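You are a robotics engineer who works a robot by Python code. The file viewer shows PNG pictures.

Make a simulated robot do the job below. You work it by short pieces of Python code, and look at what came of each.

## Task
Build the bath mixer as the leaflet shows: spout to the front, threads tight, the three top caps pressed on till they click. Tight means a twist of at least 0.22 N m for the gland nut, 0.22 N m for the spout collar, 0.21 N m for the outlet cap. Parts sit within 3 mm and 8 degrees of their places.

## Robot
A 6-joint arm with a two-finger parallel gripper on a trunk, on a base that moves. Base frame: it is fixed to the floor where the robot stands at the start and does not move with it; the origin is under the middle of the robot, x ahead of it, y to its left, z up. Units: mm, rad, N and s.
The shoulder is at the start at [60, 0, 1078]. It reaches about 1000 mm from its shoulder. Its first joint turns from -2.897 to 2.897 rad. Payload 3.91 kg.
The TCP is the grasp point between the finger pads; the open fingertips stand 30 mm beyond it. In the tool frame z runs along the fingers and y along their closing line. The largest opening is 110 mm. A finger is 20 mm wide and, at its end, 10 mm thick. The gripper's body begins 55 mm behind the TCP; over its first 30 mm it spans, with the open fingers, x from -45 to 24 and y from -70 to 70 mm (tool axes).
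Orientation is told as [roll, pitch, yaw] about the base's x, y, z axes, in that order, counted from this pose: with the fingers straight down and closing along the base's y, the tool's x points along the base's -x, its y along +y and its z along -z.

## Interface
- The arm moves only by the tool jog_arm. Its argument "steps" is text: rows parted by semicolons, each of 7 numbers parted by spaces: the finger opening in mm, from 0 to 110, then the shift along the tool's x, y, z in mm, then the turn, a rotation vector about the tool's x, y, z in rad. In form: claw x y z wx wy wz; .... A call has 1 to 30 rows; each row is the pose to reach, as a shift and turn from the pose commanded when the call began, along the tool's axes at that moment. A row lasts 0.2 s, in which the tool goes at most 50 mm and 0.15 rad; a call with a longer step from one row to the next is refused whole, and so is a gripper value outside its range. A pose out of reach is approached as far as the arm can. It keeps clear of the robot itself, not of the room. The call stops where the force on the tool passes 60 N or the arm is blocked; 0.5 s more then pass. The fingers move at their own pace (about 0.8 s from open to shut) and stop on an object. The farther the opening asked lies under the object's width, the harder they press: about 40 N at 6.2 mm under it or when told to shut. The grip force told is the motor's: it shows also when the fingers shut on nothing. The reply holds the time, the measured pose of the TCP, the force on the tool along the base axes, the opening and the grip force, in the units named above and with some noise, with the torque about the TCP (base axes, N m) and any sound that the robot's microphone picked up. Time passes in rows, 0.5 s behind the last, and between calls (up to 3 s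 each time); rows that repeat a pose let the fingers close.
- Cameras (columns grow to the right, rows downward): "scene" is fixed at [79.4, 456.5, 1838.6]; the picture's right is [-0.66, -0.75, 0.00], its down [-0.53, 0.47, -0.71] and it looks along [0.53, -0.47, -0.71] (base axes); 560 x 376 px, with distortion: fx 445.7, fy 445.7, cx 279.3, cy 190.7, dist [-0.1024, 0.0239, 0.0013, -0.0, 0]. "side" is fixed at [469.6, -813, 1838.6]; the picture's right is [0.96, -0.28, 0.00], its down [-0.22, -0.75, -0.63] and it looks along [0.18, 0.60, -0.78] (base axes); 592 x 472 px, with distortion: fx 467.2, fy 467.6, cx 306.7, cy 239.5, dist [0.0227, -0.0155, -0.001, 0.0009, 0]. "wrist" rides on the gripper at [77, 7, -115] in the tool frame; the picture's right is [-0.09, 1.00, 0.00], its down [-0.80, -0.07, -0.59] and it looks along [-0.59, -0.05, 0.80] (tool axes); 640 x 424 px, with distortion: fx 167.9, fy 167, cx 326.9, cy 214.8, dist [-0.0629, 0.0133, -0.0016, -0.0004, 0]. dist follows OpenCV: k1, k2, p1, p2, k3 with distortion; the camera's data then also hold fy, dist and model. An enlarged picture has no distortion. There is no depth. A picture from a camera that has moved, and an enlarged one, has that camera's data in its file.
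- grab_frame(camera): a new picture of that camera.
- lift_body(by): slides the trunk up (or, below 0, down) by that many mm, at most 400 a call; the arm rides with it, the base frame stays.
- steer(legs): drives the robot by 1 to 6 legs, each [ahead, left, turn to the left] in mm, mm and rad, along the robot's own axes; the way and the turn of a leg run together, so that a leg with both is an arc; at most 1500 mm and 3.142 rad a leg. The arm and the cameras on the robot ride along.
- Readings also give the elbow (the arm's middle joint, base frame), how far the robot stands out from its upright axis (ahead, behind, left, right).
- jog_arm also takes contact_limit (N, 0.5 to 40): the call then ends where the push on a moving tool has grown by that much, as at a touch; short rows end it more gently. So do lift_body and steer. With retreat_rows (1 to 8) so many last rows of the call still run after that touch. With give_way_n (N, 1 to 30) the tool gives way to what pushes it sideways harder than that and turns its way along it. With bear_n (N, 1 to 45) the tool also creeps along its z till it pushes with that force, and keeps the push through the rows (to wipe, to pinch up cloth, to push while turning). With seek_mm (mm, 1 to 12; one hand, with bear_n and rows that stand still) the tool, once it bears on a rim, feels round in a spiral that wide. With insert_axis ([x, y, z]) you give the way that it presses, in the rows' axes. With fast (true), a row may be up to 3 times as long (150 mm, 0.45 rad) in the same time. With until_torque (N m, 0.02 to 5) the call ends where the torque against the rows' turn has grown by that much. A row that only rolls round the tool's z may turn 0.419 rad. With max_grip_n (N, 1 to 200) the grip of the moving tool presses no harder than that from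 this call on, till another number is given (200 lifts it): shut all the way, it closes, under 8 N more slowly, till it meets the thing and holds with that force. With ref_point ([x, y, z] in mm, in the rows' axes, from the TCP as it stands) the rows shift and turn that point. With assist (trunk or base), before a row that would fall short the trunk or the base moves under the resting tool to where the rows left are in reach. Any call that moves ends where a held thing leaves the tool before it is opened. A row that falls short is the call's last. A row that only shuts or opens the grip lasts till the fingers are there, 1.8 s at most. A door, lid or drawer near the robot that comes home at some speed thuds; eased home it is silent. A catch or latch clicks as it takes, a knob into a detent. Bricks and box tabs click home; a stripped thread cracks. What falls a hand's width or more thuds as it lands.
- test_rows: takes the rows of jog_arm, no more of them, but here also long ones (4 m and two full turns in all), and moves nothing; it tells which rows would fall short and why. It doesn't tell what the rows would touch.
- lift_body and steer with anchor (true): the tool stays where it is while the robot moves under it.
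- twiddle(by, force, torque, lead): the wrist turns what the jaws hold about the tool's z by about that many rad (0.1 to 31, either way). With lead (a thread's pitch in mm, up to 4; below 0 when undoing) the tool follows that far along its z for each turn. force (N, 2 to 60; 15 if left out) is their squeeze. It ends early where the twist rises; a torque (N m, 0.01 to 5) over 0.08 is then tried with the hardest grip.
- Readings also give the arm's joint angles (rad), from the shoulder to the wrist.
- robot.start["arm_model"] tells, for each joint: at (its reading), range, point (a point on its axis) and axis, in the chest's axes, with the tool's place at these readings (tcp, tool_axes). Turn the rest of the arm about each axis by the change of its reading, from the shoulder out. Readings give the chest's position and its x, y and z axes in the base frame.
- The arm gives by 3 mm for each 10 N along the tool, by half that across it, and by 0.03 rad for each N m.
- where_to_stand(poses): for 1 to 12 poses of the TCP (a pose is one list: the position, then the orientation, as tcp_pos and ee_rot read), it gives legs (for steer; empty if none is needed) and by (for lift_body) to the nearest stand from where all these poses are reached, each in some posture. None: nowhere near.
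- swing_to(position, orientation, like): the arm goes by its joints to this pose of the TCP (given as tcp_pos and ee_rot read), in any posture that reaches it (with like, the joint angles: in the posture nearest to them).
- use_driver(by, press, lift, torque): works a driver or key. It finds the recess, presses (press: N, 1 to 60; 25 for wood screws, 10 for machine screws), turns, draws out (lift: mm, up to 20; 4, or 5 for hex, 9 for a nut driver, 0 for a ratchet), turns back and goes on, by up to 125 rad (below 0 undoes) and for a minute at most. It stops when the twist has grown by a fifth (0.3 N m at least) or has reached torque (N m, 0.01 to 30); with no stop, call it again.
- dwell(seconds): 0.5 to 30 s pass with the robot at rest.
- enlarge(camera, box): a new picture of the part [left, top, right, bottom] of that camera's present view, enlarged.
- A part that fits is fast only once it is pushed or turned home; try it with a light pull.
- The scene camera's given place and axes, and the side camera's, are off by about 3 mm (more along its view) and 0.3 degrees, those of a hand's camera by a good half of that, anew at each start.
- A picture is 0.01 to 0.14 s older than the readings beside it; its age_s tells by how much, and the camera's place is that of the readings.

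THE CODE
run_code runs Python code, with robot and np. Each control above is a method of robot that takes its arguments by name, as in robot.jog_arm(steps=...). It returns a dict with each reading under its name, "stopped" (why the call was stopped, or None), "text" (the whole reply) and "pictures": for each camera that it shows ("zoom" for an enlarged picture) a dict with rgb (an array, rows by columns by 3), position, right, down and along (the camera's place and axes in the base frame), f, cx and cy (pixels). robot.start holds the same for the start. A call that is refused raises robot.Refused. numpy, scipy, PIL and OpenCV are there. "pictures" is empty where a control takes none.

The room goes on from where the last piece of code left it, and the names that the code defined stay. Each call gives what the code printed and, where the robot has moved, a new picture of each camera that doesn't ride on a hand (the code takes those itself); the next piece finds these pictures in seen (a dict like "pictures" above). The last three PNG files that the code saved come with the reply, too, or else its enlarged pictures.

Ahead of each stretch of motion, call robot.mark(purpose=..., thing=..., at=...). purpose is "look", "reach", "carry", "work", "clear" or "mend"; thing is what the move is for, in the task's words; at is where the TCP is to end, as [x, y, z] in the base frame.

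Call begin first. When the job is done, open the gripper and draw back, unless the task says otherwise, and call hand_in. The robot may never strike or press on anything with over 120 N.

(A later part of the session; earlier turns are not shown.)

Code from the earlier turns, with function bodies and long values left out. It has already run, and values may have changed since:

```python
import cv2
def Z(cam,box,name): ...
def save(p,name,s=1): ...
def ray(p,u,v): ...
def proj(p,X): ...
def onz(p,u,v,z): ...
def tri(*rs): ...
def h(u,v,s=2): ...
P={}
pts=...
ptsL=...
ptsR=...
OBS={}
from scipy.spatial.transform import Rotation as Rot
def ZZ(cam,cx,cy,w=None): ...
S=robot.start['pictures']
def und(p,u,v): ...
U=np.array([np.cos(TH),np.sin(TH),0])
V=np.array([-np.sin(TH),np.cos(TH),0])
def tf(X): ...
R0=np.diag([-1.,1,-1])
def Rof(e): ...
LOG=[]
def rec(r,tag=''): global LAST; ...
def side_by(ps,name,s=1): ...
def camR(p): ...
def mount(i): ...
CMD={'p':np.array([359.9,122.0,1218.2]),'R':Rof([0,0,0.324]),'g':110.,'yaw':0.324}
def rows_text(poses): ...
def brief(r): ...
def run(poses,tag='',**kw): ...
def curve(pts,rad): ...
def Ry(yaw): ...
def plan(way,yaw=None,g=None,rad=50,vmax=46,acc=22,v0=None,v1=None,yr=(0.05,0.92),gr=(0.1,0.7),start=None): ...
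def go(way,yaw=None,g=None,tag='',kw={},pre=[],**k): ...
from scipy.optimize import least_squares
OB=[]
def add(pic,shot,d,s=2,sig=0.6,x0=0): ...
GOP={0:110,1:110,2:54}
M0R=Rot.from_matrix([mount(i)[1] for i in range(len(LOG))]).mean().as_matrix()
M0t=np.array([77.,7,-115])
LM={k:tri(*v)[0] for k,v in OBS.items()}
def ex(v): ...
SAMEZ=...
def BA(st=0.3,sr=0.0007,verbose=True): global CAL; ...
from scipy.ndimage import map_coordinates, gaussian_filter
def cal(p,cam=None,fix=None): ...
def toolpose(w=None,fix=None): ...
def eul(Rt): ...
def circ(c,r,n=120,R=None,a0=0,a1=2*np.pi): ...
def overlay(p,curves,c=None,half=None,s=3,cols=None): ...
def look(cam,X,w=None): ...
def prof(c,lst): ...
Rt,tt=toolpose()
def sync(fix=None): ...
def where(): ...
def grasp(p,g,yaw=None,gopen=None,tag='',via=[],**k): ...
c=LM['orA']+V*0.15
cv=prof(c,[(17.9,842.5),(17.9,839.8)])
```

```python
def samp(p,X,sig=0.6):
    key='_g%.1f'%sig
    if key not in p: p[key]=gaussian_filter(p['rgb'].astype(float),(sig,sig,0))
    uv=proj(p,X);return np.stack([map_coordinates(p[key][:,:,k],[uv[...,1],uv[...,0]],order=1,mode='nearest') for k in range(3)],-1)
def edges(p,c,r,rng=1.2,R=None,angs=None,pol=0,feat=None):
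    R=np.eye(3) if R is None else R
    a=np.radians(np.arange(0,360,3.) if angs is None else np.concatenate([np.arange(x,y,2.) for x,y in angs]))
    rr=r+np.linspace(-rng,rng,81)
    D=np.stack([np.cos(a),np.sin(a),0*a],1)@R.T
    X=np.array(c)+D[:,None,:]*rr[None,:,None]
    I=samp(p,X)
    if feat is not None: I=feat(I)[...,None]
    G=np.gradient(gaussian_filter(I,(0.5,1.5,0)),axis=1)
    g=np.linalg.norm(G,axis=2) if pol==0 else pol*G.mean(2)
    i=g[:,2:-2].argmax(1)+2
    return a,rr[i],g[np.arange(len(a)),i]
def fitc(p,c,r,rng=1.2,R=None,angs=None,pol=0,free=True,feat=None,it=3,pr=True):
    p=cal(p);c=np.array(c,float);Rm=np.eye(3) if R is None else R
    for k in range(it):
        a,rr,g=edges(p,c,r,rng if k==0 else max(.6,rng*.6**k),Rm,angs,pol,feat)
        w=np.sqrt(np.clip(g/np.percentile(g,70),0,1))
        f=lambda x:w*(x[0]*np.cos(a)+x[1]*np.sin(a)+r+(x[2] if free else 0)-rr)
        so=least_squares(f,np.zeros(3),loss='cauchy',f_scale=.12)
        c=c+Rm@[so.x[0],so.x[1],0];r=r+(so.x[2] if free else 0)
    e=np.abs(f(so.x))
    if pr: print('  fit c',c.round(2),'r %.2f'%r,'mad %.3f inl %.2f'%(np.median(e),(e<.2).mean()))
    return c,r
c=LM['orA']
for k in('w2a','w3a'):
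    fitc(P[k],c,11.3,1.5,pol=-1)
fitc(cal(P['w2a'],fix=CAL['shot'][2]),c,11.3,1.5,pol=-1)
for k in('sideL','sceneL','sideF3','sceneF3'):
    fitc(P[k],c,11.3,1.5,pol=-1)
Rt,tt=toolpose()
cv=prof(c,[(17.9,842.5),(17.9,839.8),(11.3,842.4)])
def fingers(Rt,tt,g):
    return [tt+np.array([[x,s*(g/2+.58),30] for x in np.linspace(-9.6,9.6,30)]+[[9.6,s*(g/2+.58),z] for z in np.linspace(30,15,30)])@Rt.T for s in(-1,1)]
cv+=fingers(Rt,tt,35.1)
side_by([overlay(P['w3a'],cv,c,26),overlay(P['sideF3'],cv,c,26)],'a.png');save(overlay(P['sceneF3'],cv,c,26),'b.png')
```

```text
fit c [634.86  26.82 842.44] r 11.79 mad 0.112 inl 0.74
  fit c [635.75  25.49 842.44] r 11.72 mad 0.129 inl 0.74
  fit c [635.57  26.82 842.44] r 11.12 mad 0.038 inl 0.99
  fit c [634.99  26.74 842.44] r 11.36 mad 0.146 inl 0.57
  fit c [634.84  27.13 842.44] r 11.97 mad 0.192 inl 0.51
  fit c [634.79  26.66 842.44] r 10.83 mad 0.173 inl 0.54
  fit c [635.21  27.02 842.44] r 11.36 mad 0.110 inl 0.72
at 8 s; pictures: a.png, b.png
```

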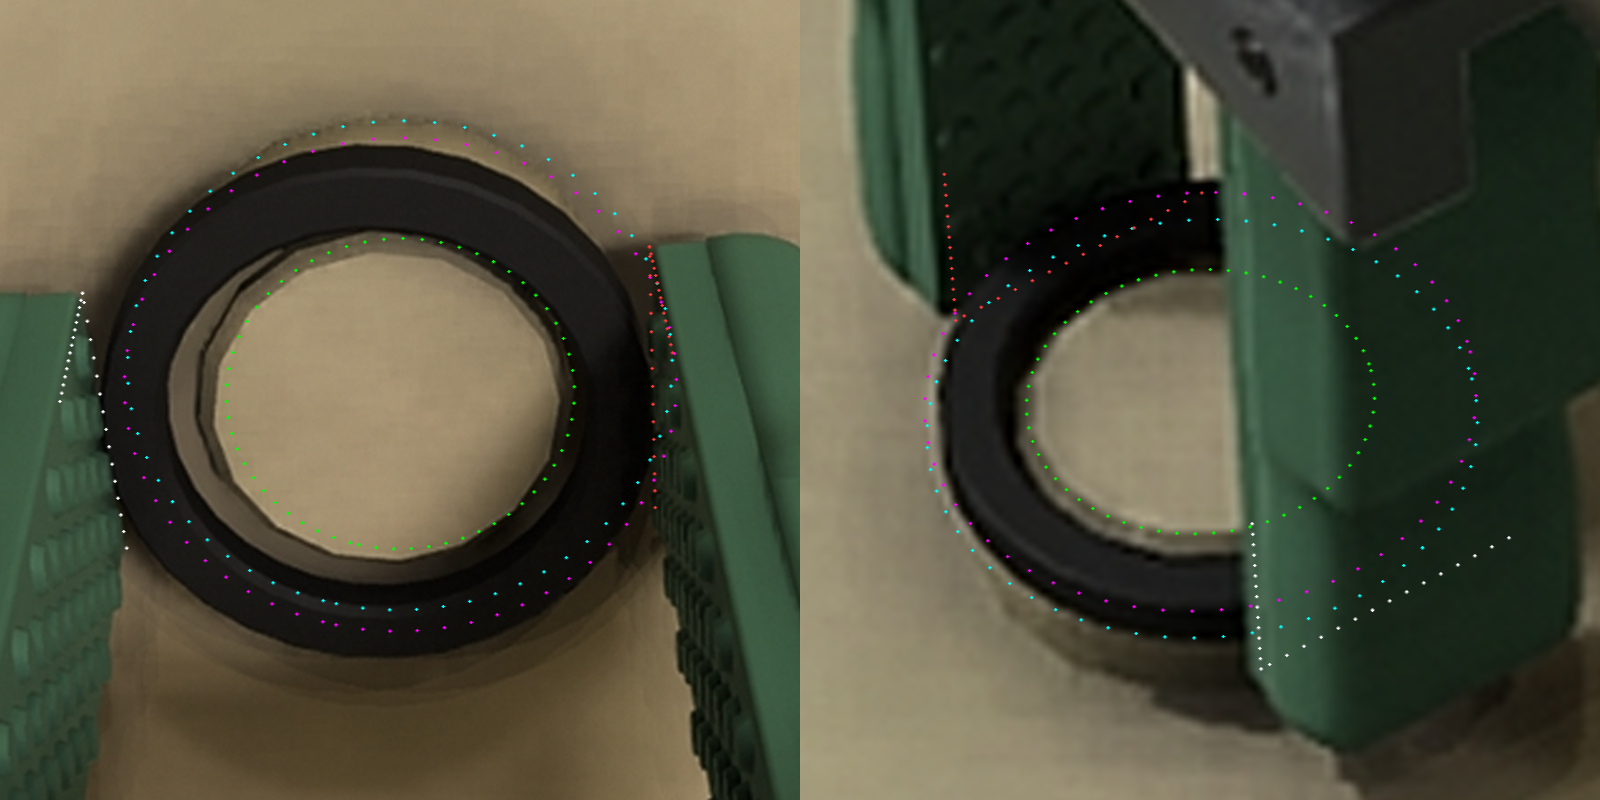

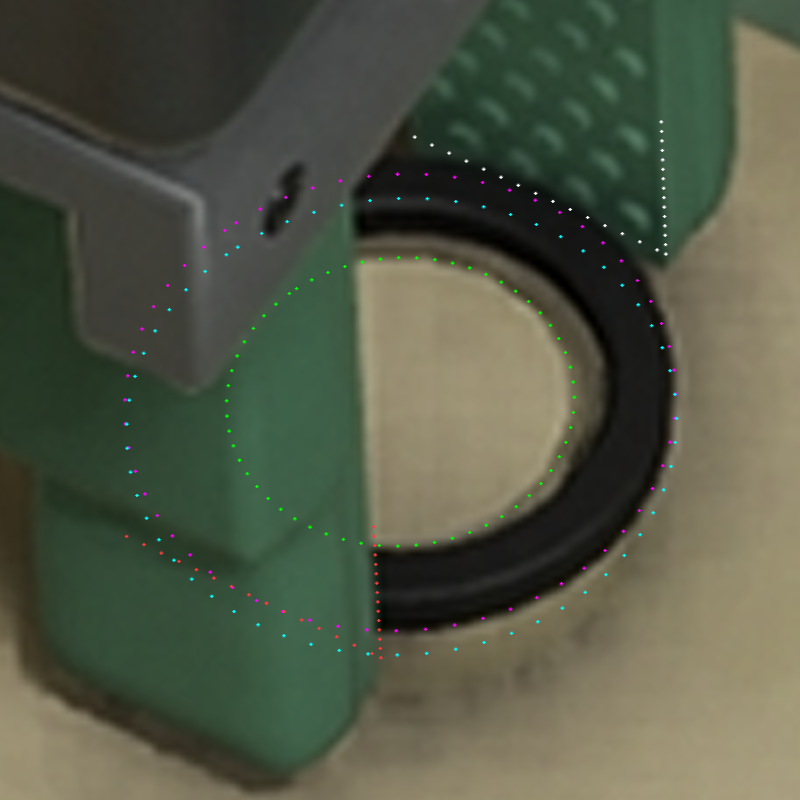

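```python
SCR=['L1','L2','L3','L4','R1','R2','R3','R4','scrHF','scrHB','scrCF','scrCB']
def blocked(X,Rt,tt,g,eye):
    q=(eye+np.linspace(0,1,400)[:,None]*(np.array(X)-eye)-tt)@Rt
    x,y,z=q.T;ay=abs(y)
    return (((z<-50)&(z>-260)&(x<27)&(x>-48)&(ay<62))|((z<32)&(z>-55)&(abs(x)<13)&(ay>g/2-2)&(ay<g/2+20))).any()
def screwfit(p,k,fix=None,rng=2.2):
    q=cal(p,fix=fix);c0=LM[k].copy()
    uv=proj(q,circ(c0,7,12));H,W=q['rgb'].shape[:2]
    if uv.min()<0 or uv[:,0].max()>W or uv[:,1].max()>H or (c0-q['position'])@q['along']<20: return None
    # coarse search by ring contrast
    best=None;a=np.radians(np.arange(0,360,10.));D=np.stack([np.cos(a),np.sin(a),0*a],1)
    gx=np.arange(-rng,rng+.01,.2);G=np.array([[x,y,0] for x in gx for y in gx])
    I0=samp(q,c0+G[:,None]+D*4.0);I1=samp(q,c0+G[:,None]+D*5.3)
    sc=np.sqrt(np.linalg.norm(I0-I1,axis=2)).mean(1);c0=c0+G[sc.argmax()]
    c=c0;r=4.7
    for it in range(3):
        a,rr,g=edges(q,c,r,.9 if it==0 else .6)
        so=least_squares(lambda x:x[0]*np.cos(a)+x[1]*np.sin(a)+r+x[2]-rr,np.zeros(3),loss='cauchy',f_scale=.15)
        c=c+[so.x[0],so.x[1],0];r+=so.x[2]
    inl=(abs(so.fun)<.25).mean()
    return proj(q,c),c,r,inl,np.median(g)
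ims=[]
for pic in list(P):
    for k in SCR:
        o=screwfit(P[pic],k,rng=3)
        if o is not None:
            print(pic,k,(o[1]-LM[k]).round(2),'r %.2f inl %.2f g %.1f'%o[2:])
            ims.append(cv2.resize(overlay(P[pic],[circ(o[1],o[2],60)],LM[k],9),(200,200),interpolation=cv2.INTER_AREA))
def grid(ims,name,n=8):
    while len(ims)%n: ims.append(ims[0]*0)
    save(np.concatenate([np.concatenate(ims[i:i+n],1) for i in range(0,len(ims),n)],0),name)
grid(ims,'a.png')
```

```text
sideM scrHF [-0.27 -0.02  0.  ] r 4.19 inl 0.82 g 1.2
sideM scrHB [0.25 0.06 0.  ] r 4.18 inl 0.72 g 1.1
sideM scrCF [0.19 0.06 0.  ] r 4.21 inl 0.78 g 1.2
sideM scrCB [0.09 0.17 0.  ] r 4.28 inl 0.72 g 1.3
sceneM scrHF [ 0.24 -0.3   0.  ] r 4.10 inl 0.68 g 0.2
sceneM scrHB [ 0.42 -0.38  0.  ] r 4.23 inl 0.65 g 0.5
sceneM scrCF [-0.03 -0.28  0.  ] r 4.20 inl 0.53 g 0.2
sceneM scrCB [ 0.05 -0.2   0.  ] r 4.12 inl 0.67 g 0.3
sideL L1 [-0.39 -0.02  0.  ] r 4.66 inl 0.66 g 1.8
sideL L2 [0.1  0.03 0.  ] r 4.55 inl 0.57 g 1.4
sideL L3 [ 0.17 -0.37  0.  ] r 4.81 inl 0.64 g 1.3
sideL L4 [-0.37 -0.66  0.  ] r 4.61 inl 0.69 g 1.5
sideL scrHF [-0.23  0.17  0.  ] r 4.26 inl 0.72 g 1.1
sideL scrHB [0.32 0.27 0.  ] r 4.29 inl 0.74 g 0.8
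sideR R1 [-0.33 -0.28  0.  ] r 4.45 inl 0.81 g 1.3
sideR R2 [-0.05  0.05  0.  ] r 4.65 inl 0.62 g 0.8
sideR R3 [ 0.19 -0.02  0.  ] r 4.61 inl 0.63 g 1.1
sideR scrCF [0.05 0.22 0.  ] r 4.28 inl 0.73 g 0.7
sceneL L1 [0.19 0.08 0.  ] r 4.50 inl 0.80 g 1.7
sceneL L2 [-0.02  0.06  0.  ] r 4.44 inl 0.56 g 1.6
sceneL L3 [-0.19  0.09  0.  ] r 4.44 inl 0.47 g 1.3
sceneL L4 [-0.06 -0.21  0.  ] r 4.38 inl 0.63 g 1.7
sceneL scrHF [0.   0.11 0.  ] r 4.86 inl 0.56 g 0.1
sceneR R1 [-0.02  0.1   0.  ] r 4.57 inl 0.57 g 1.5
sceneR R2 [-0.09  0.5   0.  ] r 4.63 inl 0.48 g 1.3
sceneR R3 [-0.12  0.26  0.  ] r 4.55 inl 0.47 g 1.1
sceneR R4 [-0.06 -0.13  0.  ] r 4.39 inl 0.57 g 1.2
sceneR scrCF [ 0.43 -0.34  0.  ] r 4.03 inl 0.64 g 0.2
sceneR scrCB [ 0.22 -0.4   0.  ] r 4.16 inl 0.70 g 0.3
wf1 L1 [0.57 1.23 0.  ] r 4.59 inl 0.72 g 1.6
wf1 L4 [-1.37  3.57  0.  ] r 4.67 inl 0.38 g 0.1
w1a L1 [ 0.23 -2.2   0.  ] r 4.54 inl 0.94 g 1.6
w1a L4 [ 0.71 -2.06  0.  ] r 4.69 inl 0.43 g 0.1
w1a scrHF [ 0.54 -3.02  0.  ] r 4.49 inl 0.47 g 0.1
w1b R1 [ 0.73 -3.34  0.  ] r 4.49 inl 0.56 g 1.1
w1b R3 [ 1.88 -4.65  0.  ] r 4.53 inl 0.57 g 0.9
w1b R4 [ 0.75 -4.28  0.  ] r 4.88 inl 0.44 g 0.9
w1b scrCF [ 1.61 -3.59  0.  ] r 4.12 inl 0.61 g 0.3
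sceneF1 L4 [-0.51 -0.15  0.  ] r 4.63 inl 0.89 g 1.0
w2a L4 [-0.02  0.09  0.  ] r 4.45 inl 0.93 g 4.9
w2c R2 [ 1.42 -2.11  0.  ] r 4.20 inl 0.59 g 0.2
w2c R3 [ 3.84 -3.76  0.  ] r 4.21 inl 0.46 g 0.3
w2c scrCF [ 0.71 -0.64  0.  ] r 4.54 inl 0.72 g 1.3
w2c scrCB [ 2.21 -1.69  0.  ] r 4.23 inl 0.44 g 0.3
sceneF2 L4 [-0.48 -0.22  0.  ] r 4.54 inl 0.89 g 2.6
sceneF2 scrHF [-3.07 -1.55  0.  ] r 5.25 inl 0.57 g 0.3
sideF2 L4 [-0.48 -1.    0.  ] r 4.64 inl 0.88 g 2.3
sideF2 scrHF [-0.2  -0.09  0.  ] r 4.23 inl 0.86 g 2.0
sideCold scrCF [ 0.22 -0.25  0.  ] r 4.22 inl 0.98 g 2.5
sideCold scrCB [ 0.19 -0.05  0.  ] r 4.26 inl 0.93 g 1.8
sceneCold R2 [-0.55  0.67  0.  ] r 4.71 inl 0.69 g 1.5
sceneCold scrCF [0.24 1.86 0.  ] r 4.88 inl 0.63 g 0.0
sceneCold scrCB [-0.23 -0.12  0.  ] r 4.29 inl 0.82 g 0.6
sidePin scrHB [0.3  0.01 0.  ] r 4.26 inl 0.94 g 1.4
sideF3 L4 [-0.24 -0.72  0.  ] r 4.60 inl 0.78 g 2.6
sideF3 scrHF [ 0.11 -0.    0.  ] r 4.24 inl 0.88 g 2.1
sceneF3 L4 [-0.26 -0.2   0.  ] r 4.55 inl 0.86 g 2.2
at 8 s; pictures: a.png
```

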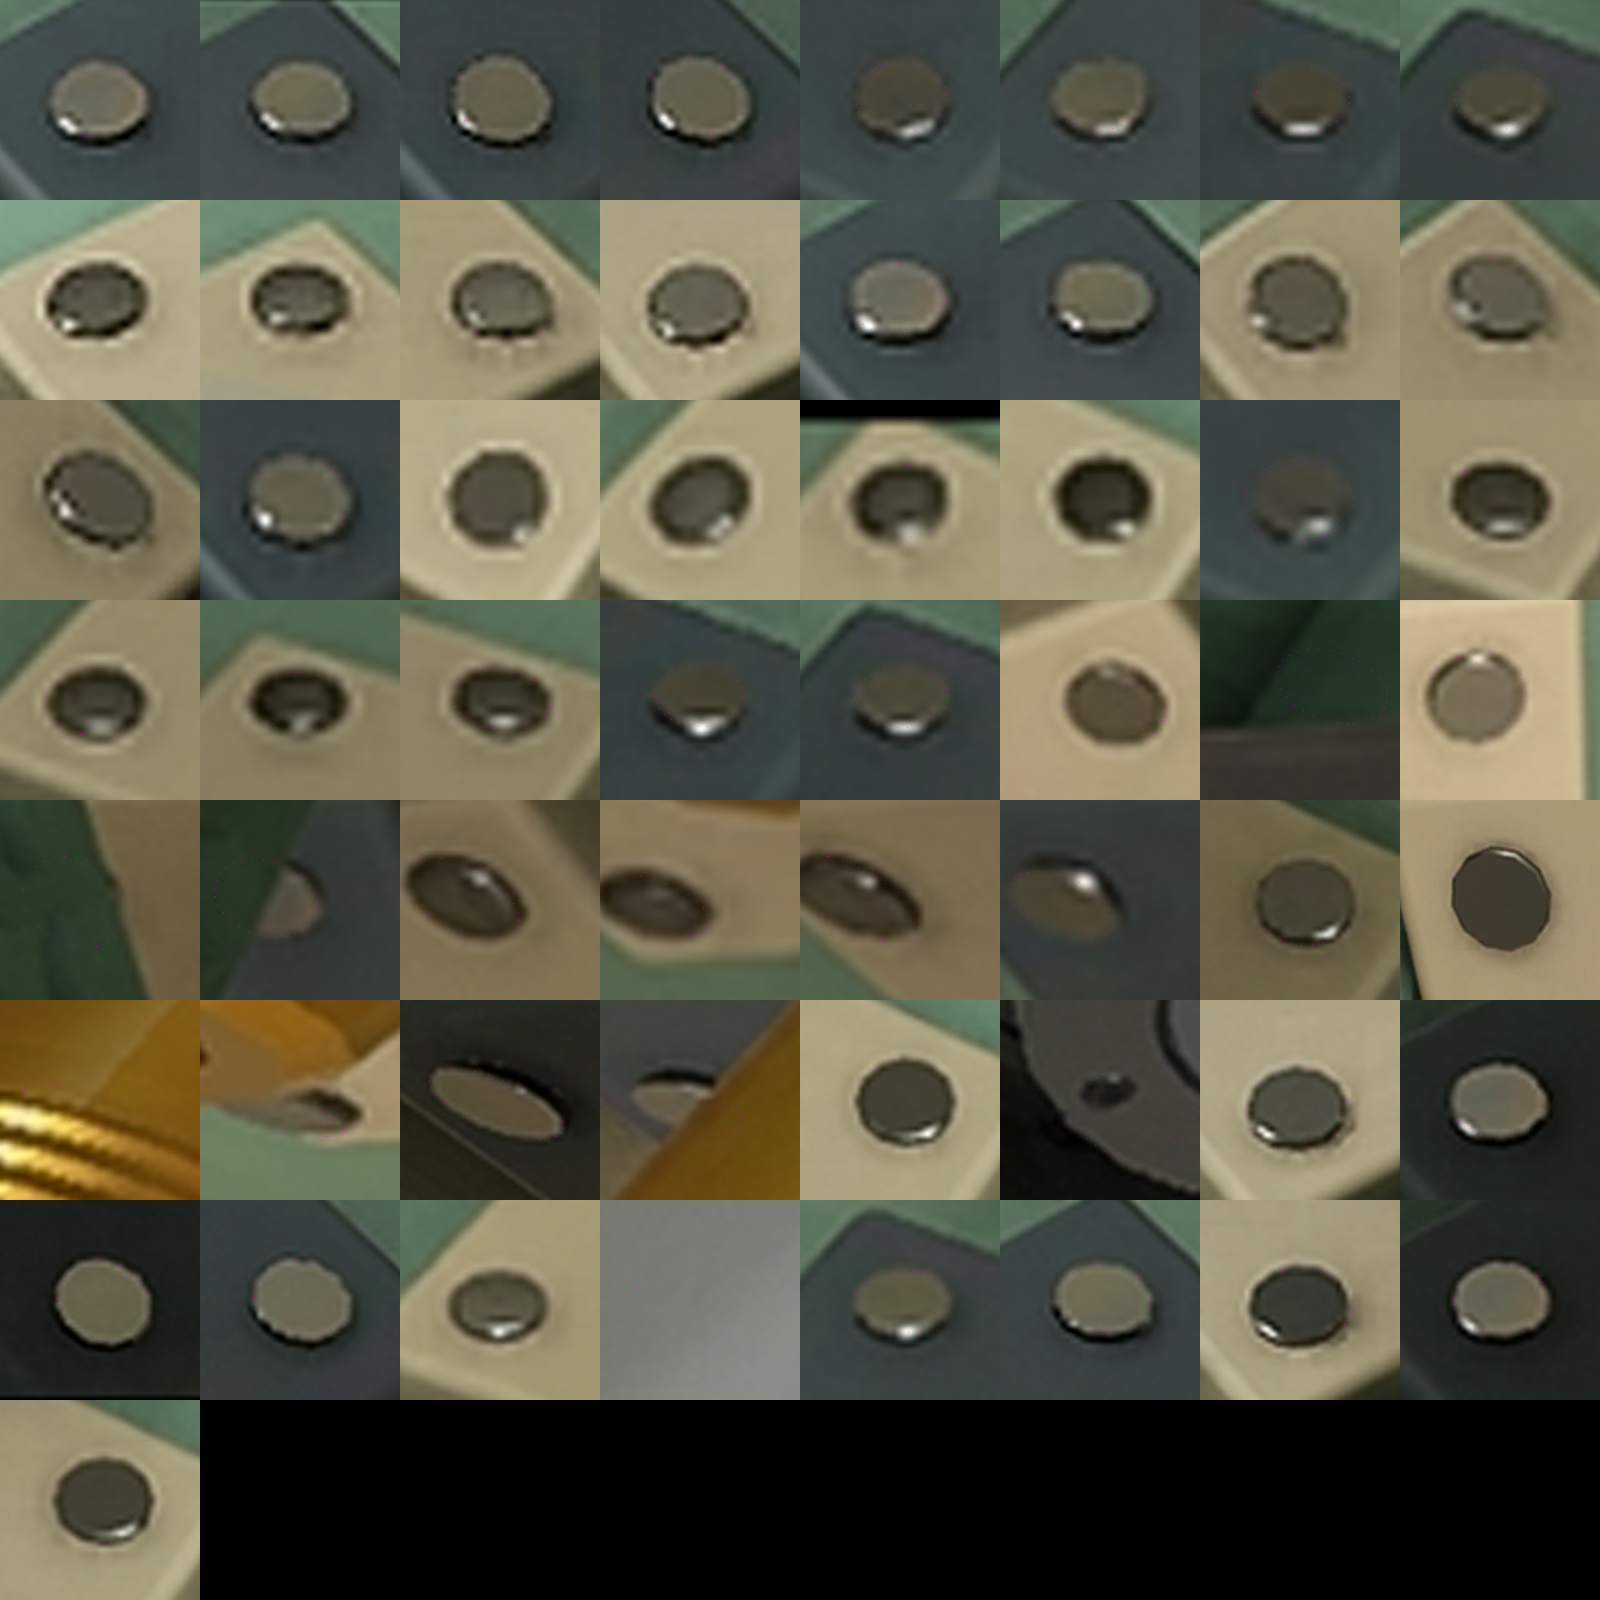

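```python
OB[:]=[o for o in OB if o[2] not in SCR]
SH={'wf1':0,'w1a':1,'w1b':1,'w2a':2,'w2c':2}
good={'sideM':['scrHF','scrHB','scrCF','scrCB'],'sceneM':['scrHF','scrHB','scrCF','scrCB'],'sideL':['L1','L2','L3','L4'],'sceneL':['L1','L2','L3','L4'],'sideR':['R1','R2','R3'],'sceneR':['R1','R2','R3','R4','scrCF','scrCB'],
 'wf1':['L1'],'w1a':['L1'],'w1b':['R1','R3','R4','scrCF'],'w2a':['L4'],'w2c':['scrCF']}
for pic,ks in good.items():
    for k in ks:
        s=SH.get(pic);o=screwfit(P[pic],k,fix=None if s is None else CAL['shot'][s])
        OB.append((pic,s,k,*o[0],.5 if s is None else .7))
for cam in('side','scene'):
    for k in SCR:
        p=look(cam,LM[k]);o=screwfit(p,k,rng=1.4)
        ok=o is not None and o[3]>.6 and o[4]>.45 and 3.9<o[2]<4.9 and np.linalg.norm(o[1]-LM[k])<1.3
        if ok: P[cam+'_'+k]=p;OB.append((cam+'_'+k,None,k,*o[0],.5))
        print(cam,k,ok,end='; ')
def localize(extra=[],show=None,keep=True,pr=True,skip=()):
    s=len(LOG)-1;w=dict(LOG[s][2]);w['cam']='wrist';g=LOG[s][1]['grip_width'];GOP[s]=g
    Rt,tt=toolpose();q=cal(w);obs=[];ims=[]
    cand=[]
    for k in SCR:
        if k in skip: continue
        d=LM[k]-q['position'];dist=np.linalg.norm(d)
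        if d@q['along']<.35*dist or dist>650: continue
        uv=proj(q,LM[k])
        if not(8<uv[0]<632 and 8<uv[1]<416): continue
        if any(blocked(X,Rt,tt,g,q['position']) for X in circ(LM[k],5,5)): continue
        cand.append((dist,k,ZZ('wrist',uv[0],uv[1])))
    cand.sort(key=lambda t:t[0]);fix=np.zeros(6)
    def solve(obs):
        def f(x):
            o=[]
            for p,k,uv,sg in obs: o+=list((proj(cal(p,fix=x),LM[k])-uv)/sg)
            return np.r_[o,x/[.8,.8,.8,2,2,2]]
        return least_squares(f,np.zeros(6),loss='soft_l1',f_scale=1.5)
    for dist,k,p in cand:
        o=screwfit(p,k,fix=fix,rng=3)
        if o is None: continue
        ok=o[3]>.55 and o[4]>.4 and 3.9<o[2]<4.95
        if show: ims.append(cv2.resize(overlay(cal(p,fix=fix),[circ(o[1],o[2],60)],LM[k],9),(200,200)))
        if ok:
            obs.append((p,k,o[0],max(.6,.12*p['f']/dist)));fix=solve(obs).x
        elif pr: print('  rej',k,np.round(o[2:],2))
    obs+=extra
    so=solve(obs);fix=so.x
    if keep:
        OB[:]=[o for o in OB if not(o[1]==s and o[0].startswith('wl'))]
        for p,k,uv,sg in obs:
            nm=f'wl{s}_{k}';P[nm]={a:b for a,b in p.items() if a!='rgb' and not a.startswith('_g')};OB.append((nm,s,k,*uv,sg))
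    CAL['shot'][s]=fix
    Rt,tt=toolpose(fix=fix)
    if pr:
        print('loc',[o[1] for o in obs],'res',so.fun[:-6].round(1),'fix',fix.round(2))
        print('true TCP',tt.round(2),'eul',(eul(Rt)*1000).round(1),'err vs cmd',(tt-CMD['p']).round(2))
    if show and ims: grid(ims,show,len(ims))
    global FIXN;FIXN=fix
    return Rt,tt
Rt,tt=localize(show='a.png')
OB[:]=[o for o in OB if not(o[0]=='w2a' and o[2]=='orA')]
for nm,s in(('w2a',2),('w3a',3)):
    q=cal(P[nm],fix=CAL['shot'][s]);c,r=fitc(q,LM['orA']+U*.3,11.1,.6,pol=-1);OB.append((nm,s,'orA',*proj(q,c),1))
add('w3a',3,{'F+-':(393,290),'F++':(862,250)},sig=1.2)
GOP[2]=53.7
BA(.8,.002)
for s in range(4):
    Rt,tt=toolpose(LOG[s][2],CAL['shot'][s]);print(s,tt,eul(Rt)*1000,LOG[s][1]['tcp_pos'],LOG[s][1]['ee_rot'])
```

```text
side L1 True; side L2 True; side L3 True; side L4 True; side R1 True; side R2 True; side R3 True; side R4 True; side scrHF True; side scrHB True; side scrCF True; side scrCB True; scene L1 True; scene L2 True; scene L3 True; scene L4 True; scene R1 True; scene R2 True; scene R3 True; scene R4 False; scene scrHF False; scene scrHB True; scene scrCF False; scene scrCB True;   rej scrCB [4.65 0.6  0.06]
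loc ['L4', 'L1', 'scrCF'] res [ 0.5  3.7 -0.1 -0.9 -0.3 -0.8] fix [-0.69  1.04 -0.51  0.69 -0.48 -0.19]
true TCP [636.23  26.46 869.76] eul [  1.7   4.5 332.7] err vs cmd [ 1.09 -0.32 -0.14]
  fit c [635.57  26.82 842.44] r 11.12 mad 0.039 inl 0.99
  fit c [635.2   26.84 842.44] r 11.13 mad 0.048 inl 0.89
cost 51.38294724231814 rms 0.48701217233004096
scene [ 1.41 -0.58 -2.02 -0.48  0.74  2.72]
side [ 0.51 -0.3   2.96  1.27  2.3  -0.62]
wrist [-0.8  -0.6  -0.38 -0.57  3.44 -0.52]
mount [ 0.09  0.06  0.    0.35 -0.18 -0.6 ]
fw 9.64
fe 0.98
shot 0 [ 0.18 -0.27  0.03 -0.3  -1.62  0.39]
shot 1 [-0.03  0.26  0.4  -1.51  3.18  1.21]
shot 2 [ 0.26 -0.55  0.02  0.76  0.79 -0.04]
shot 3 [-0.4   0.66 -0.52  0.31 -0.33 -0.  ]
0 [ 232.18  415.45 1217.73] [-2.39 -1.03 -0.62] [231.9, 414.6, 1218.5] [-0.003, 0.0, -0.002]
1 [ 358.98  121.91 1217.75] [ -2.95  -1.56 323.55] [359.4, 122.4, 1218.9] [-0.006, -0.001, 0.325]
2 [632.46  25.63 904.3 ] [ -5.54   2.11 324.06] [633.0, 24.6, 903.3] [-0.006, 0.003, 0.325]
3 [636.42  26.18 869.64] [  2.35   4.16 333.02] [636.1, 25.6, 868.8] [0.004, 0.003, 0.334]
at 8 s; pictures: a.png
```

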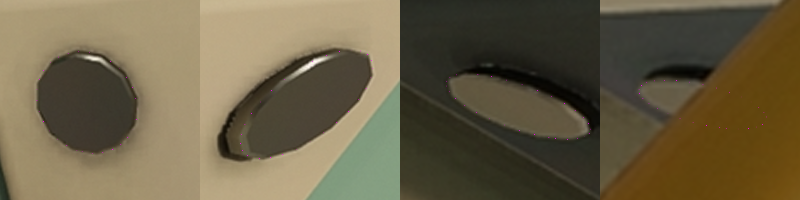

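```python
def inhand(p):
    MR=M0R@ex(CAL['mount'][3:]/1000);Mt=M0t+CAL['mount'][:3];c=CAL['wrist']
    t=R0@(Mt+MR@c[:3]);R=R0@MR@ex(c[3:]/1000)
    q=dict(p);q.update(position=t,right=R[:,0],down=R[:,1],along=R[:,2],calib=True);return q
def H2W(X,Rt,tt): return tt+Rt@R0@np.array(X)
def W2H(X,Rt,tt): return R0@Rt.T@(np.array(X)-tt)
def tcp_for(Xw,Xh,yaw): return np.array(Xw)-Ry(yaw)@R0@np.array(Xh)
def tsync():
    sync(CAL['shot'][len(LOG)-1])
hc,hr=fitc(inhand(P['w3a']),[0,0,-28.3],18,2.5,pol=1)
tsync()
tgt=tcp_for([*LM['hot'][:2],899.5],hc,0.33);print(tgt)
robot.mark(purpose='carry',thing='black O-ring',at=[tgt[0],tgt[1],919.4])
p=CMD['p']
r=go([[p[0],p[1],950],[tgt[0],tgt[1],950],tgt],yaw=0.33,rad=[55,22],v0=10,v1=10,tag='orA_hot')
Rt,tt=localize(show='b.png')
P['w4a']=ZZ('wrist',327,195,107);save(P['w4a'],'a.png',2)
```

```text
fit c [  0.25   0.   -28.3 ] r 18.86 mad 0.147 inl 0.62
[787.95 -69.46 927.8 ]
rows 10
t 10.7 | tcp_pos [788.5, -69.8, 927.1] | ee_rot [0.001, -0.005, 0.333] | wrist_force [0.1, -0.3, 0.0] | moment [-0.02, -0.04, 0.01] | grip_width 35.1 | finger_force 11.5 | J -0.311 0.298 | stopped None
   >> joints allow a turn about the tool's z of: [2.618, -3.316]
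  rej L2 [4.75 0.55 0.04]
loc ['scrHF', 'scrCF', 'scrCB', 'R3'] res [ 0.2  0.2 -0.3  0.1  0.1 -0.2  0.1 -0.1] fix [0.29 0.4  0.56 0.98 0.42 1.85]
true TCP [787.36 -68.81 928.29] eul [  3.2  -3.3 334.2] err vs cmd [-0.59  0.65  0.49]
at 11 s; pictures: scene, side, b.png, a.png
```

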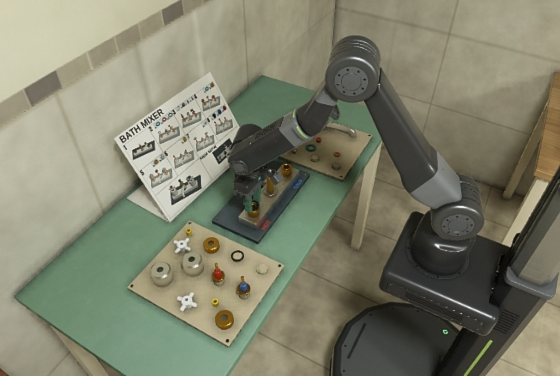

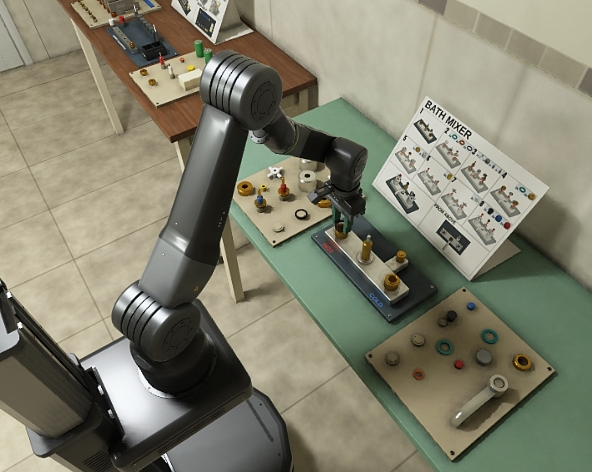

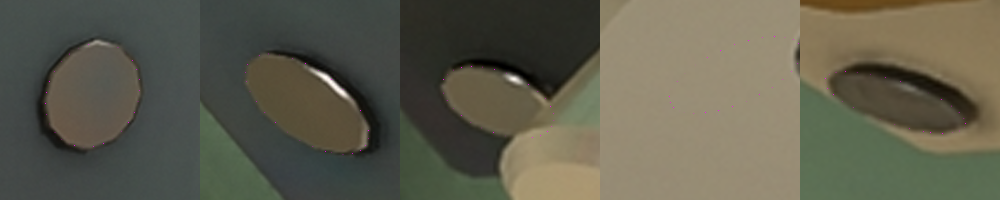

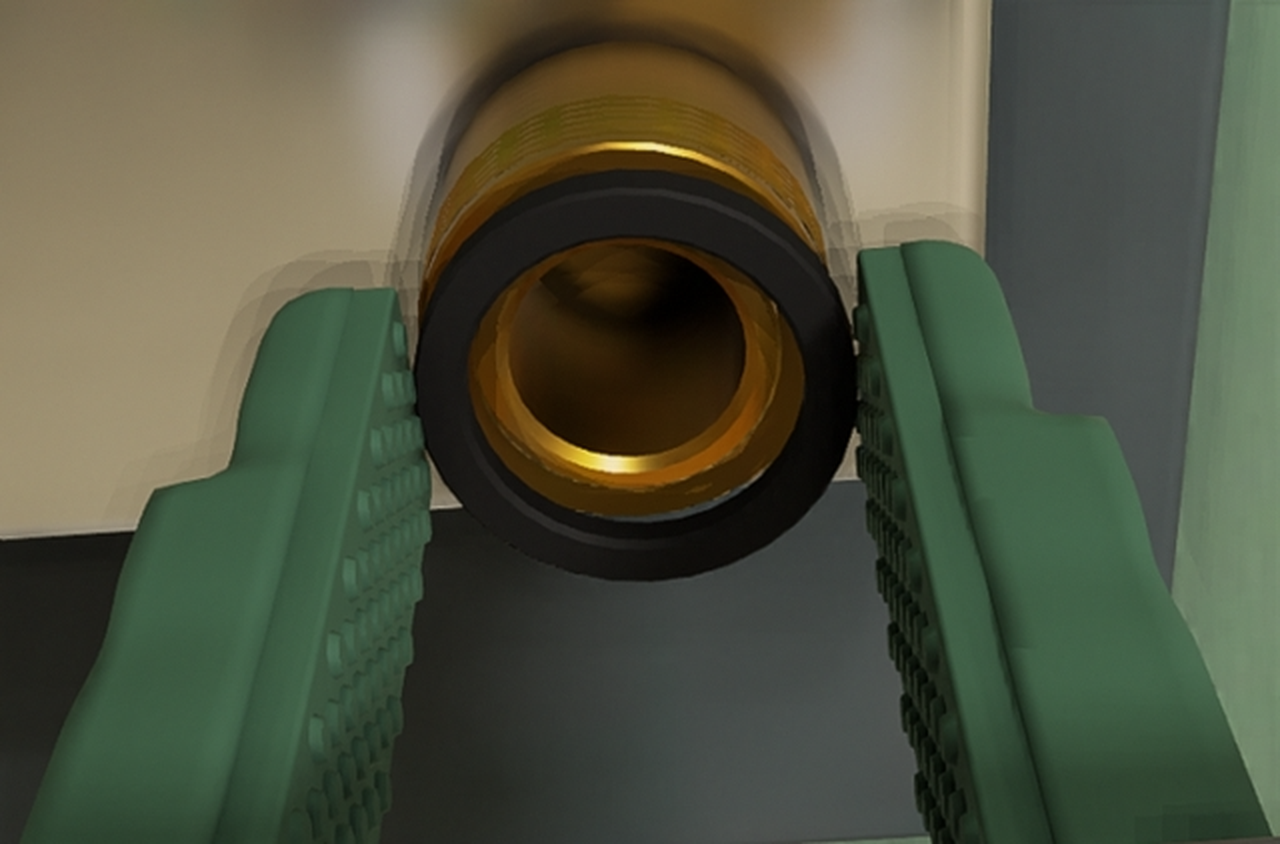

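```python
def hcirc(hc,lst,Rt,tt): return [np.array([H2W(x,Rt,tt) for x in circ([hc[0],hc[1],z],r)]) for r,z in lst]
def views(cv,c,half,wp=None,name='a.png',name2='b.png',cams=('side','scene')):
    wp=wp or look('wrist',c)
    save(overlay(cal(wp,fix=CAL['shot'].get(len(LOG)-1)),cv,c,half),name,1.25)
    side_by([overlay(look(k,c),cv,c,half*1.2) for k in cams],name2)
q=inhand(P['w4a'])
fitc(q,[0,0,-26.6],13.9,.7,angs=[(-50,50)],free=False)
fitc(q,[0,0,-26.6],17.2,.5,angs=[(130,230)],free=False)
hot=LM['hot']
q=cal(P['w4a'],fix=FIXN)
fitc(q,hot-[0,0,1.2],9.5,.8,angs=[(-80,120)],pol=1)
cv=hcirc([.25,0],[(17.3,-26.6),(13.6,-26.6)],Rt,tt)+prof(hot,[(9.5,891.5),(12.6,892.2),(17.3,889.4)])
views(cv,hot+[0,0,4],25,P['w4a'])
```

```text
fit c [ -0.08   0.17 -26.6 ] r 13.90 mad 0.017 inl 1.00
  fit c [ -0.86  -0.48 -26.6 ] r 17.20 mad 0.045 inl 0.74
  fit c [788.73 -69.13 892.05] r 10.19 mad 0.016 inl 1.00
at 11 s; pictures: a.png, b.png
```

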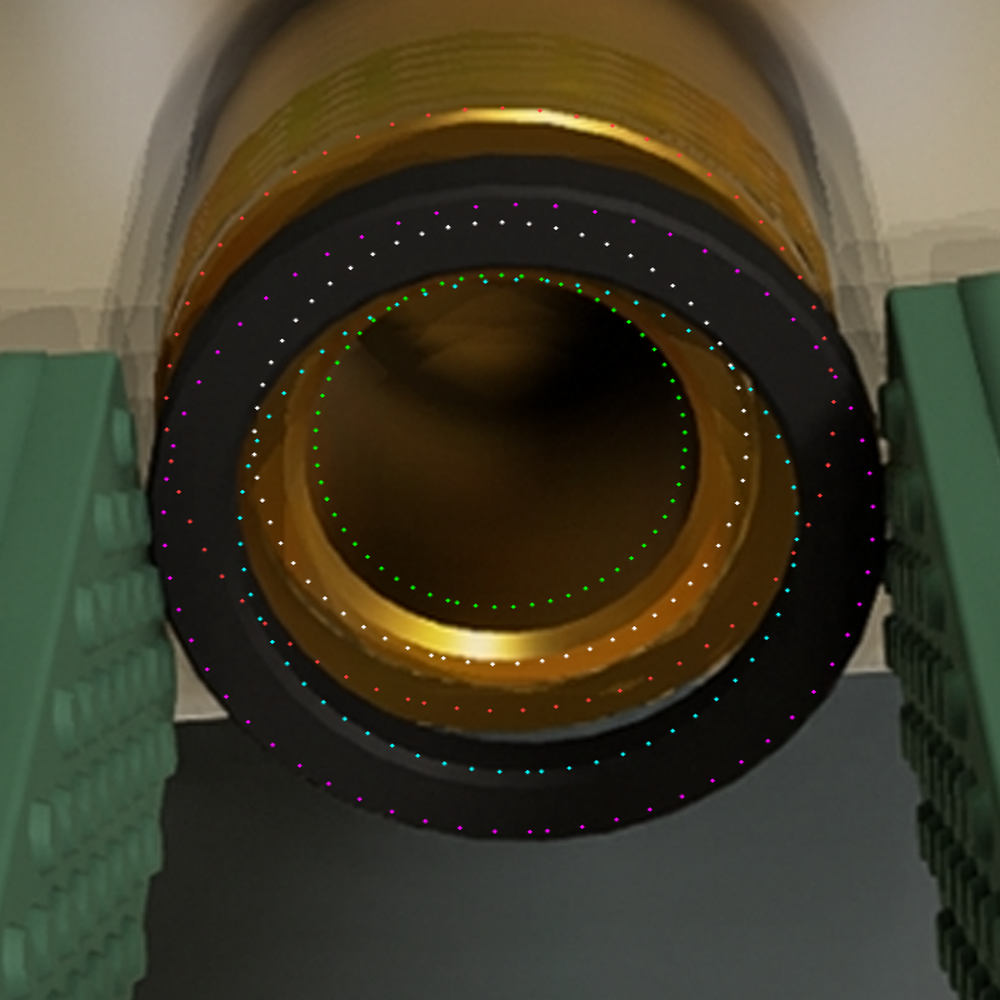

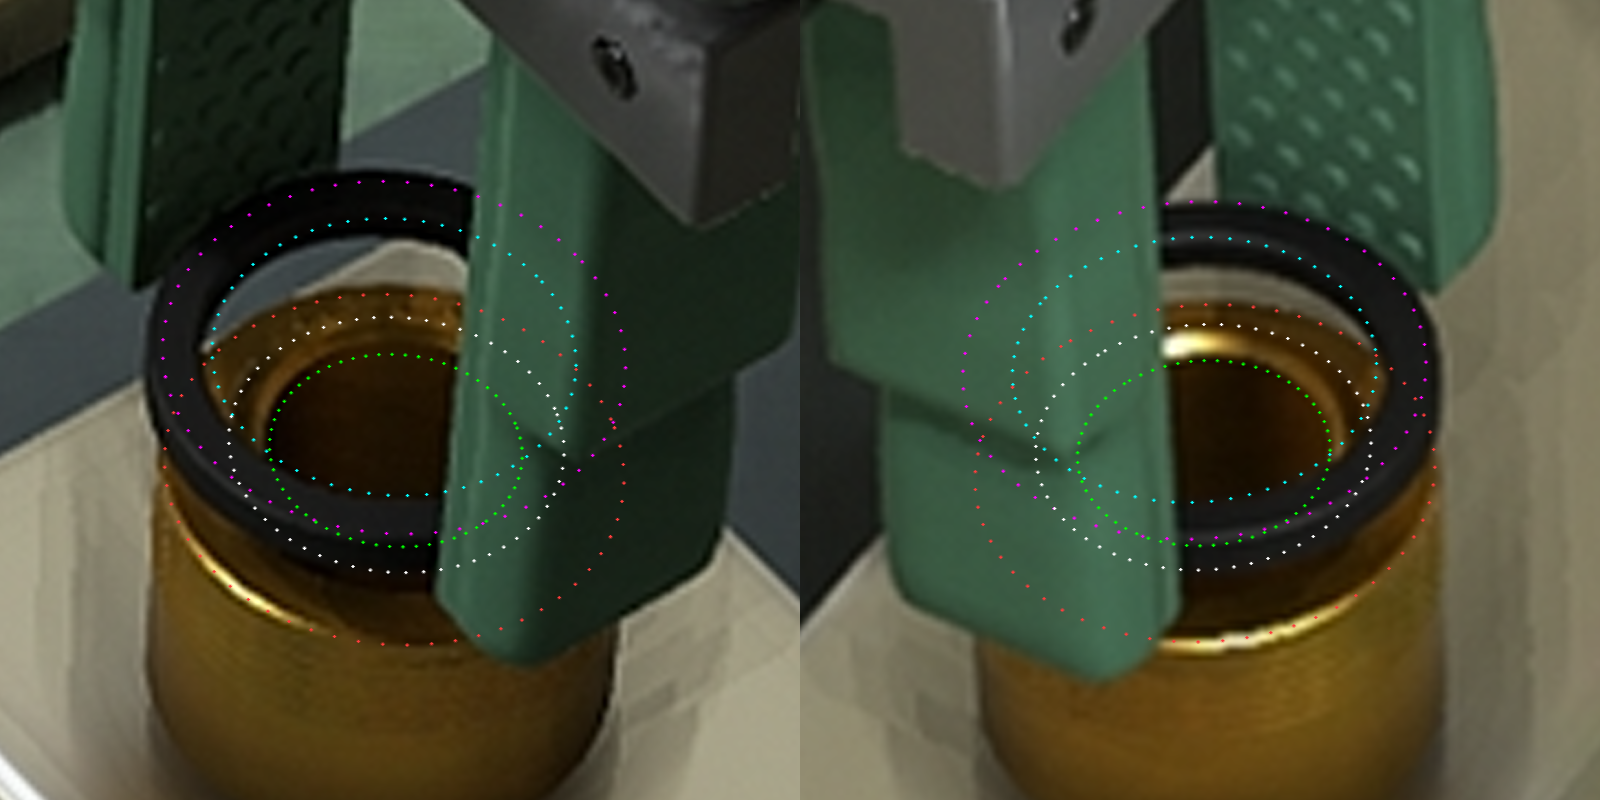

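```python
print({k:LM[k].round(2) for k in['hot','cold','pin','out','orB','L4','scrHF']})
def line(pts,g=None,R=None):
    return [(CMD['g'] if g is None else g,np.array(p,float),CMD['R'] if R is None else R) for p in pts]
def lower(Xw,Xh,zs,Rt,tt):
    # rows that put the in-hand point Xh over Xw (xy), at TCP heights zs; orientation kept
    d=np.array([Xw[0],Xw[1],0])-H2W(Xh,Rt,tt)*[1,1,0];print('xy corr',d[:2].round(2))
    return line([[tt[0]+d[0],tt[1]+d[1],z] for z in zs])
tsync()
r=run(lower([788.75,-69.2],[-.2,.1,-29],[926.5,924.5,922.5,921,919.8,919.2],Rt,tt),'orA_set',contact_limit=5)
Rt,tt=localize()
P['w5a']=ZZ('wrist',327,195,107)
cv=hcirc([-.2,0.1],[(17.8,-26.6),(13.9,-26.6)],Rt,tt)+prof([788.75,-69.2],[(10.2,892.05),(12.8,892.9)])
views(cv,hot,25,P['w5a'])
```

```text
{'hot': array([788.19, -69.38, 893.25]), 'cold': array([ 852.31, -257.73,  893.3 ]), 'pin': array([ 820.55, -163.56,  957.35]), 'out': array([ 908.08, -188.83,  887.12]), 'orB': array([710.56,  52.15, 843.08]), 'L4': array([613.22, -17.78, 832.86]), 'scrHF': array([731.23, -33.66, 837.46])}
xy corr [ 1.55 -0.54]
t 12.7 | tcp_pos [789.8, -69.8, 918.7] | ee_rot [0.001, -0.005, 0.331] | wrist_force [0.2, 0.0, 0.1] | moment [-0.01, 0.0, -0.02] | grip_width 35.1 | finger_force 11.9 | J -0.307 0.297 | stopped stopped in row 6: the force on the tool changed by as much as was asked; the commanded pose now lies on the row's line, as far along as the tool got
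   >> joints allow a turn about the tool's z of: [2.618, -3.316]
   >> stopped in row 6: the force on the tool changed by as much as was asked; the commanded pose now lies on the row's line, as far along as the tool got
  rej L2 [4.86 0.52 0.04]
loc ['scrHF', 'scrCF', 'scrCB', 'R3'] res [ 0.2 -0.   0.1  0.1 -0.6 -0.1  0.2 -0.1] fix [-0.73  0.    0.17  1.17  1.8   2.29]
true TCP [788.82 -69.94 920.4 ] eul [  2.9  -2.  333.6] err vs cmd [-0.09 -0.59  1.2 ]
at 13 s; pictures: scene, side, a.png, b.png
```

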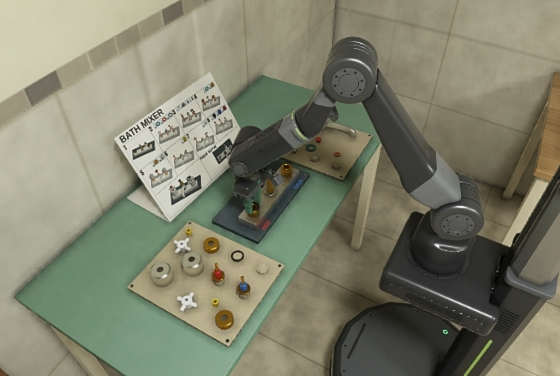

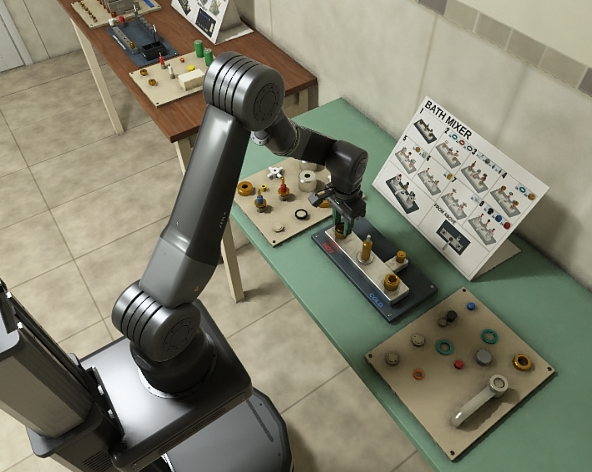

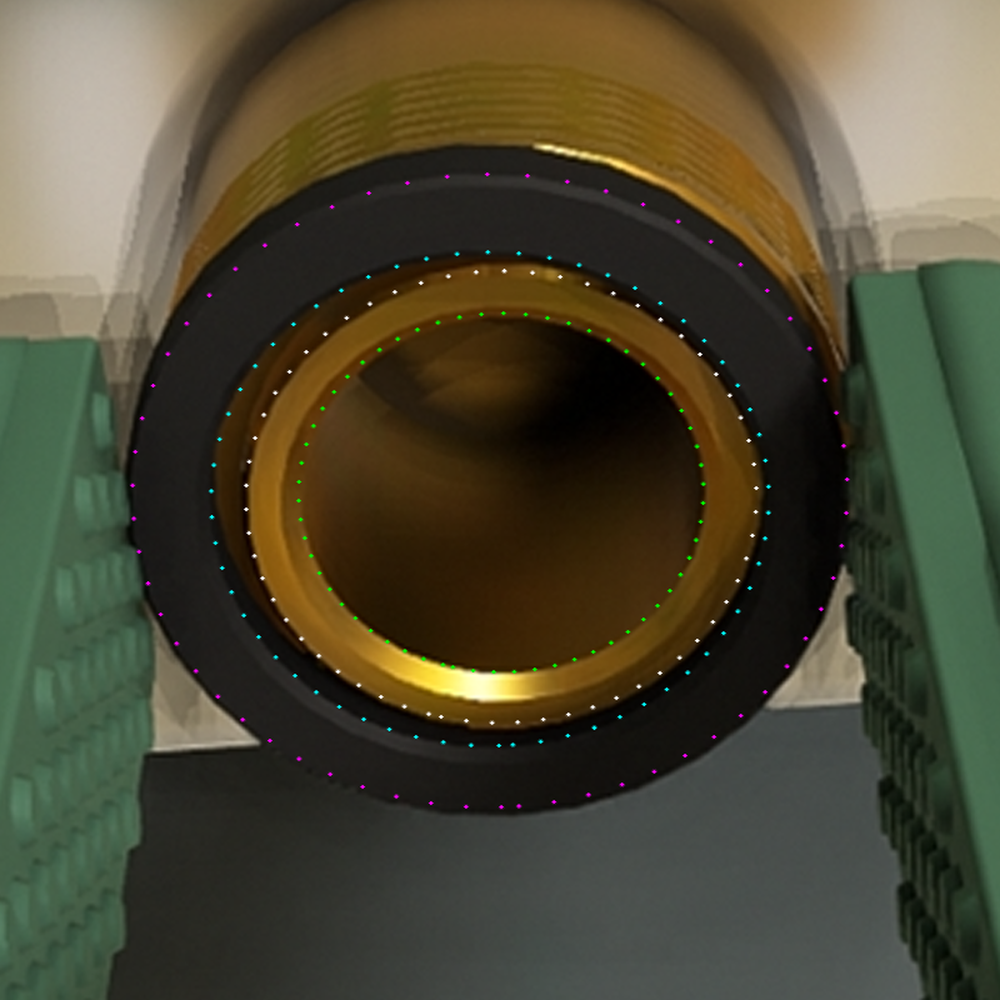

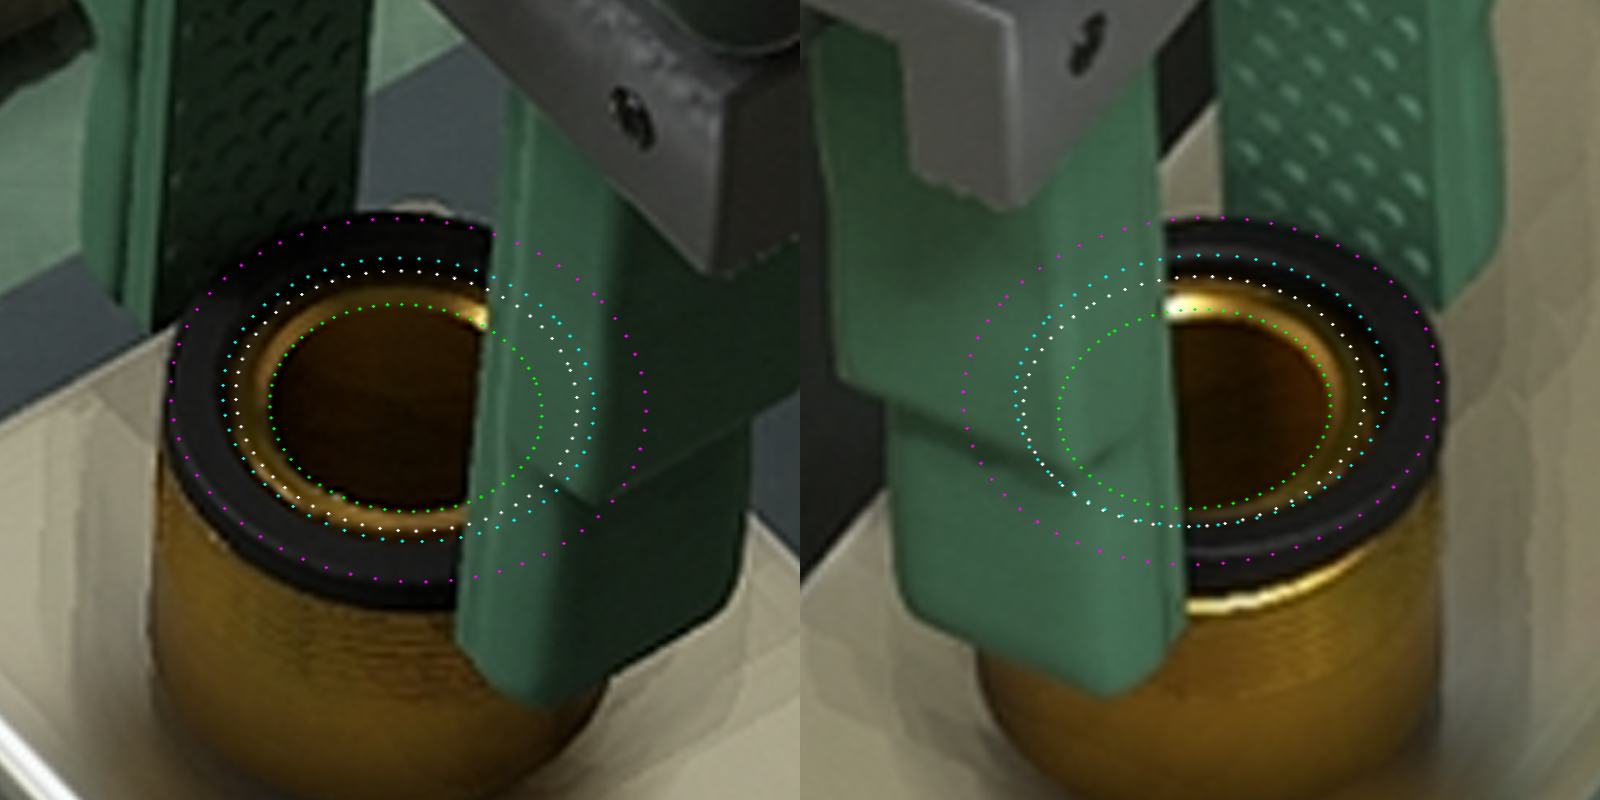

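```python
def release(g,thing,up=8,tag='rel'):
    p=CMD['p'].copy()
    robot.mark(purpose='clear',thing=thing,at=[float(x) for x in p+[0,0,up]])
    return run(line([p]+([p+[0,0,up*.4],p+[0,0,up]] if up else []),g=g),tag)
def mk(purpose,thing,at): robot.mark(purpose=purpose,thing=thing,at=[round(float(x),1) for x in at])
tsync()
release(46,'black O-ring',up=6)
c=LM['orB'];mk('reach','black O-ring',[c[0],c[1],870.2])
p=CMD['p']
r=go([[p[0],p[1],945],[c[0],c[1],945],[c[0],c[1],882]],yaw=0.33,rad=[18,55],v1=10,tag='hov_orB')
Rt,tt=localize()
P['w7a']=ZZ('wrist',327,190,107)
q=cal(P['w7a'],fix=FIXN)
pc,_=fitc(q,c,11.1,.9,pol=-1)
rc,_=fitc(q,c+[0,0,.4],13.9,1.2,angs=[(140,260)],pol=-1,free=False)
save(overlay(q,prof(rc,[(13.9,843.5),(17.8,843.5)]),c,28),'a.png')
save(overlay(look('side',hot),prof([788.75,-69.2],[(10.2,892.05),(17.8,893.3)]),hot,28),'b.png')
```

```text
t 14.1 | tcp_pos [788.6, -70.7, 926.0] | ee_rot [0.001, -0.005, 0.331] | wrist_force [0.7, 0.3, 0.1] | moment [0.02, 0.01, 0.0] | grip_width 46.3 | finger_force 0.2 | J -0.309 0.298 | stopped None
   >> joints allow a turn about the tool's z of: [2.618, -3.316]
rows 8
t 16.0 | tcp_pos [712.3, 53.0, 882.5] | ee_rot [0.001, -0.005, 0.331] | wrist_force [0.6, 0.6, -0.9] | moment [0.0, -0.02, 0.03] | grip_width 46.3 | finger_force 0.1 | J -0.576 0.567 | stopped None
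   >> joints allow a turn about the tool's z of: [2.443, -3.491]
loc ['L4', 'scrHF', 'scrCB', 'R2'] res [ 0.8 -0.  -1.  -0.2 -2.5  1.3  4.4 -1.2] fix [-1.61  0.09  0.79  2.01 -0.57  2.38]
true TCP [711.45  52.73 882.81] eul [  1.9  -1.7 333.6] err vs cmd [0.89 0.59 0.81]
  fit c [710.74  52.28 843.08] r 11.18 mad 0.042 inl 0.97
  fit c [712.03  51.87 843.48] r 13.90 mad 0.152 inl 0.62
at 16 s; pictures: scene, side, a.png, b.png
```

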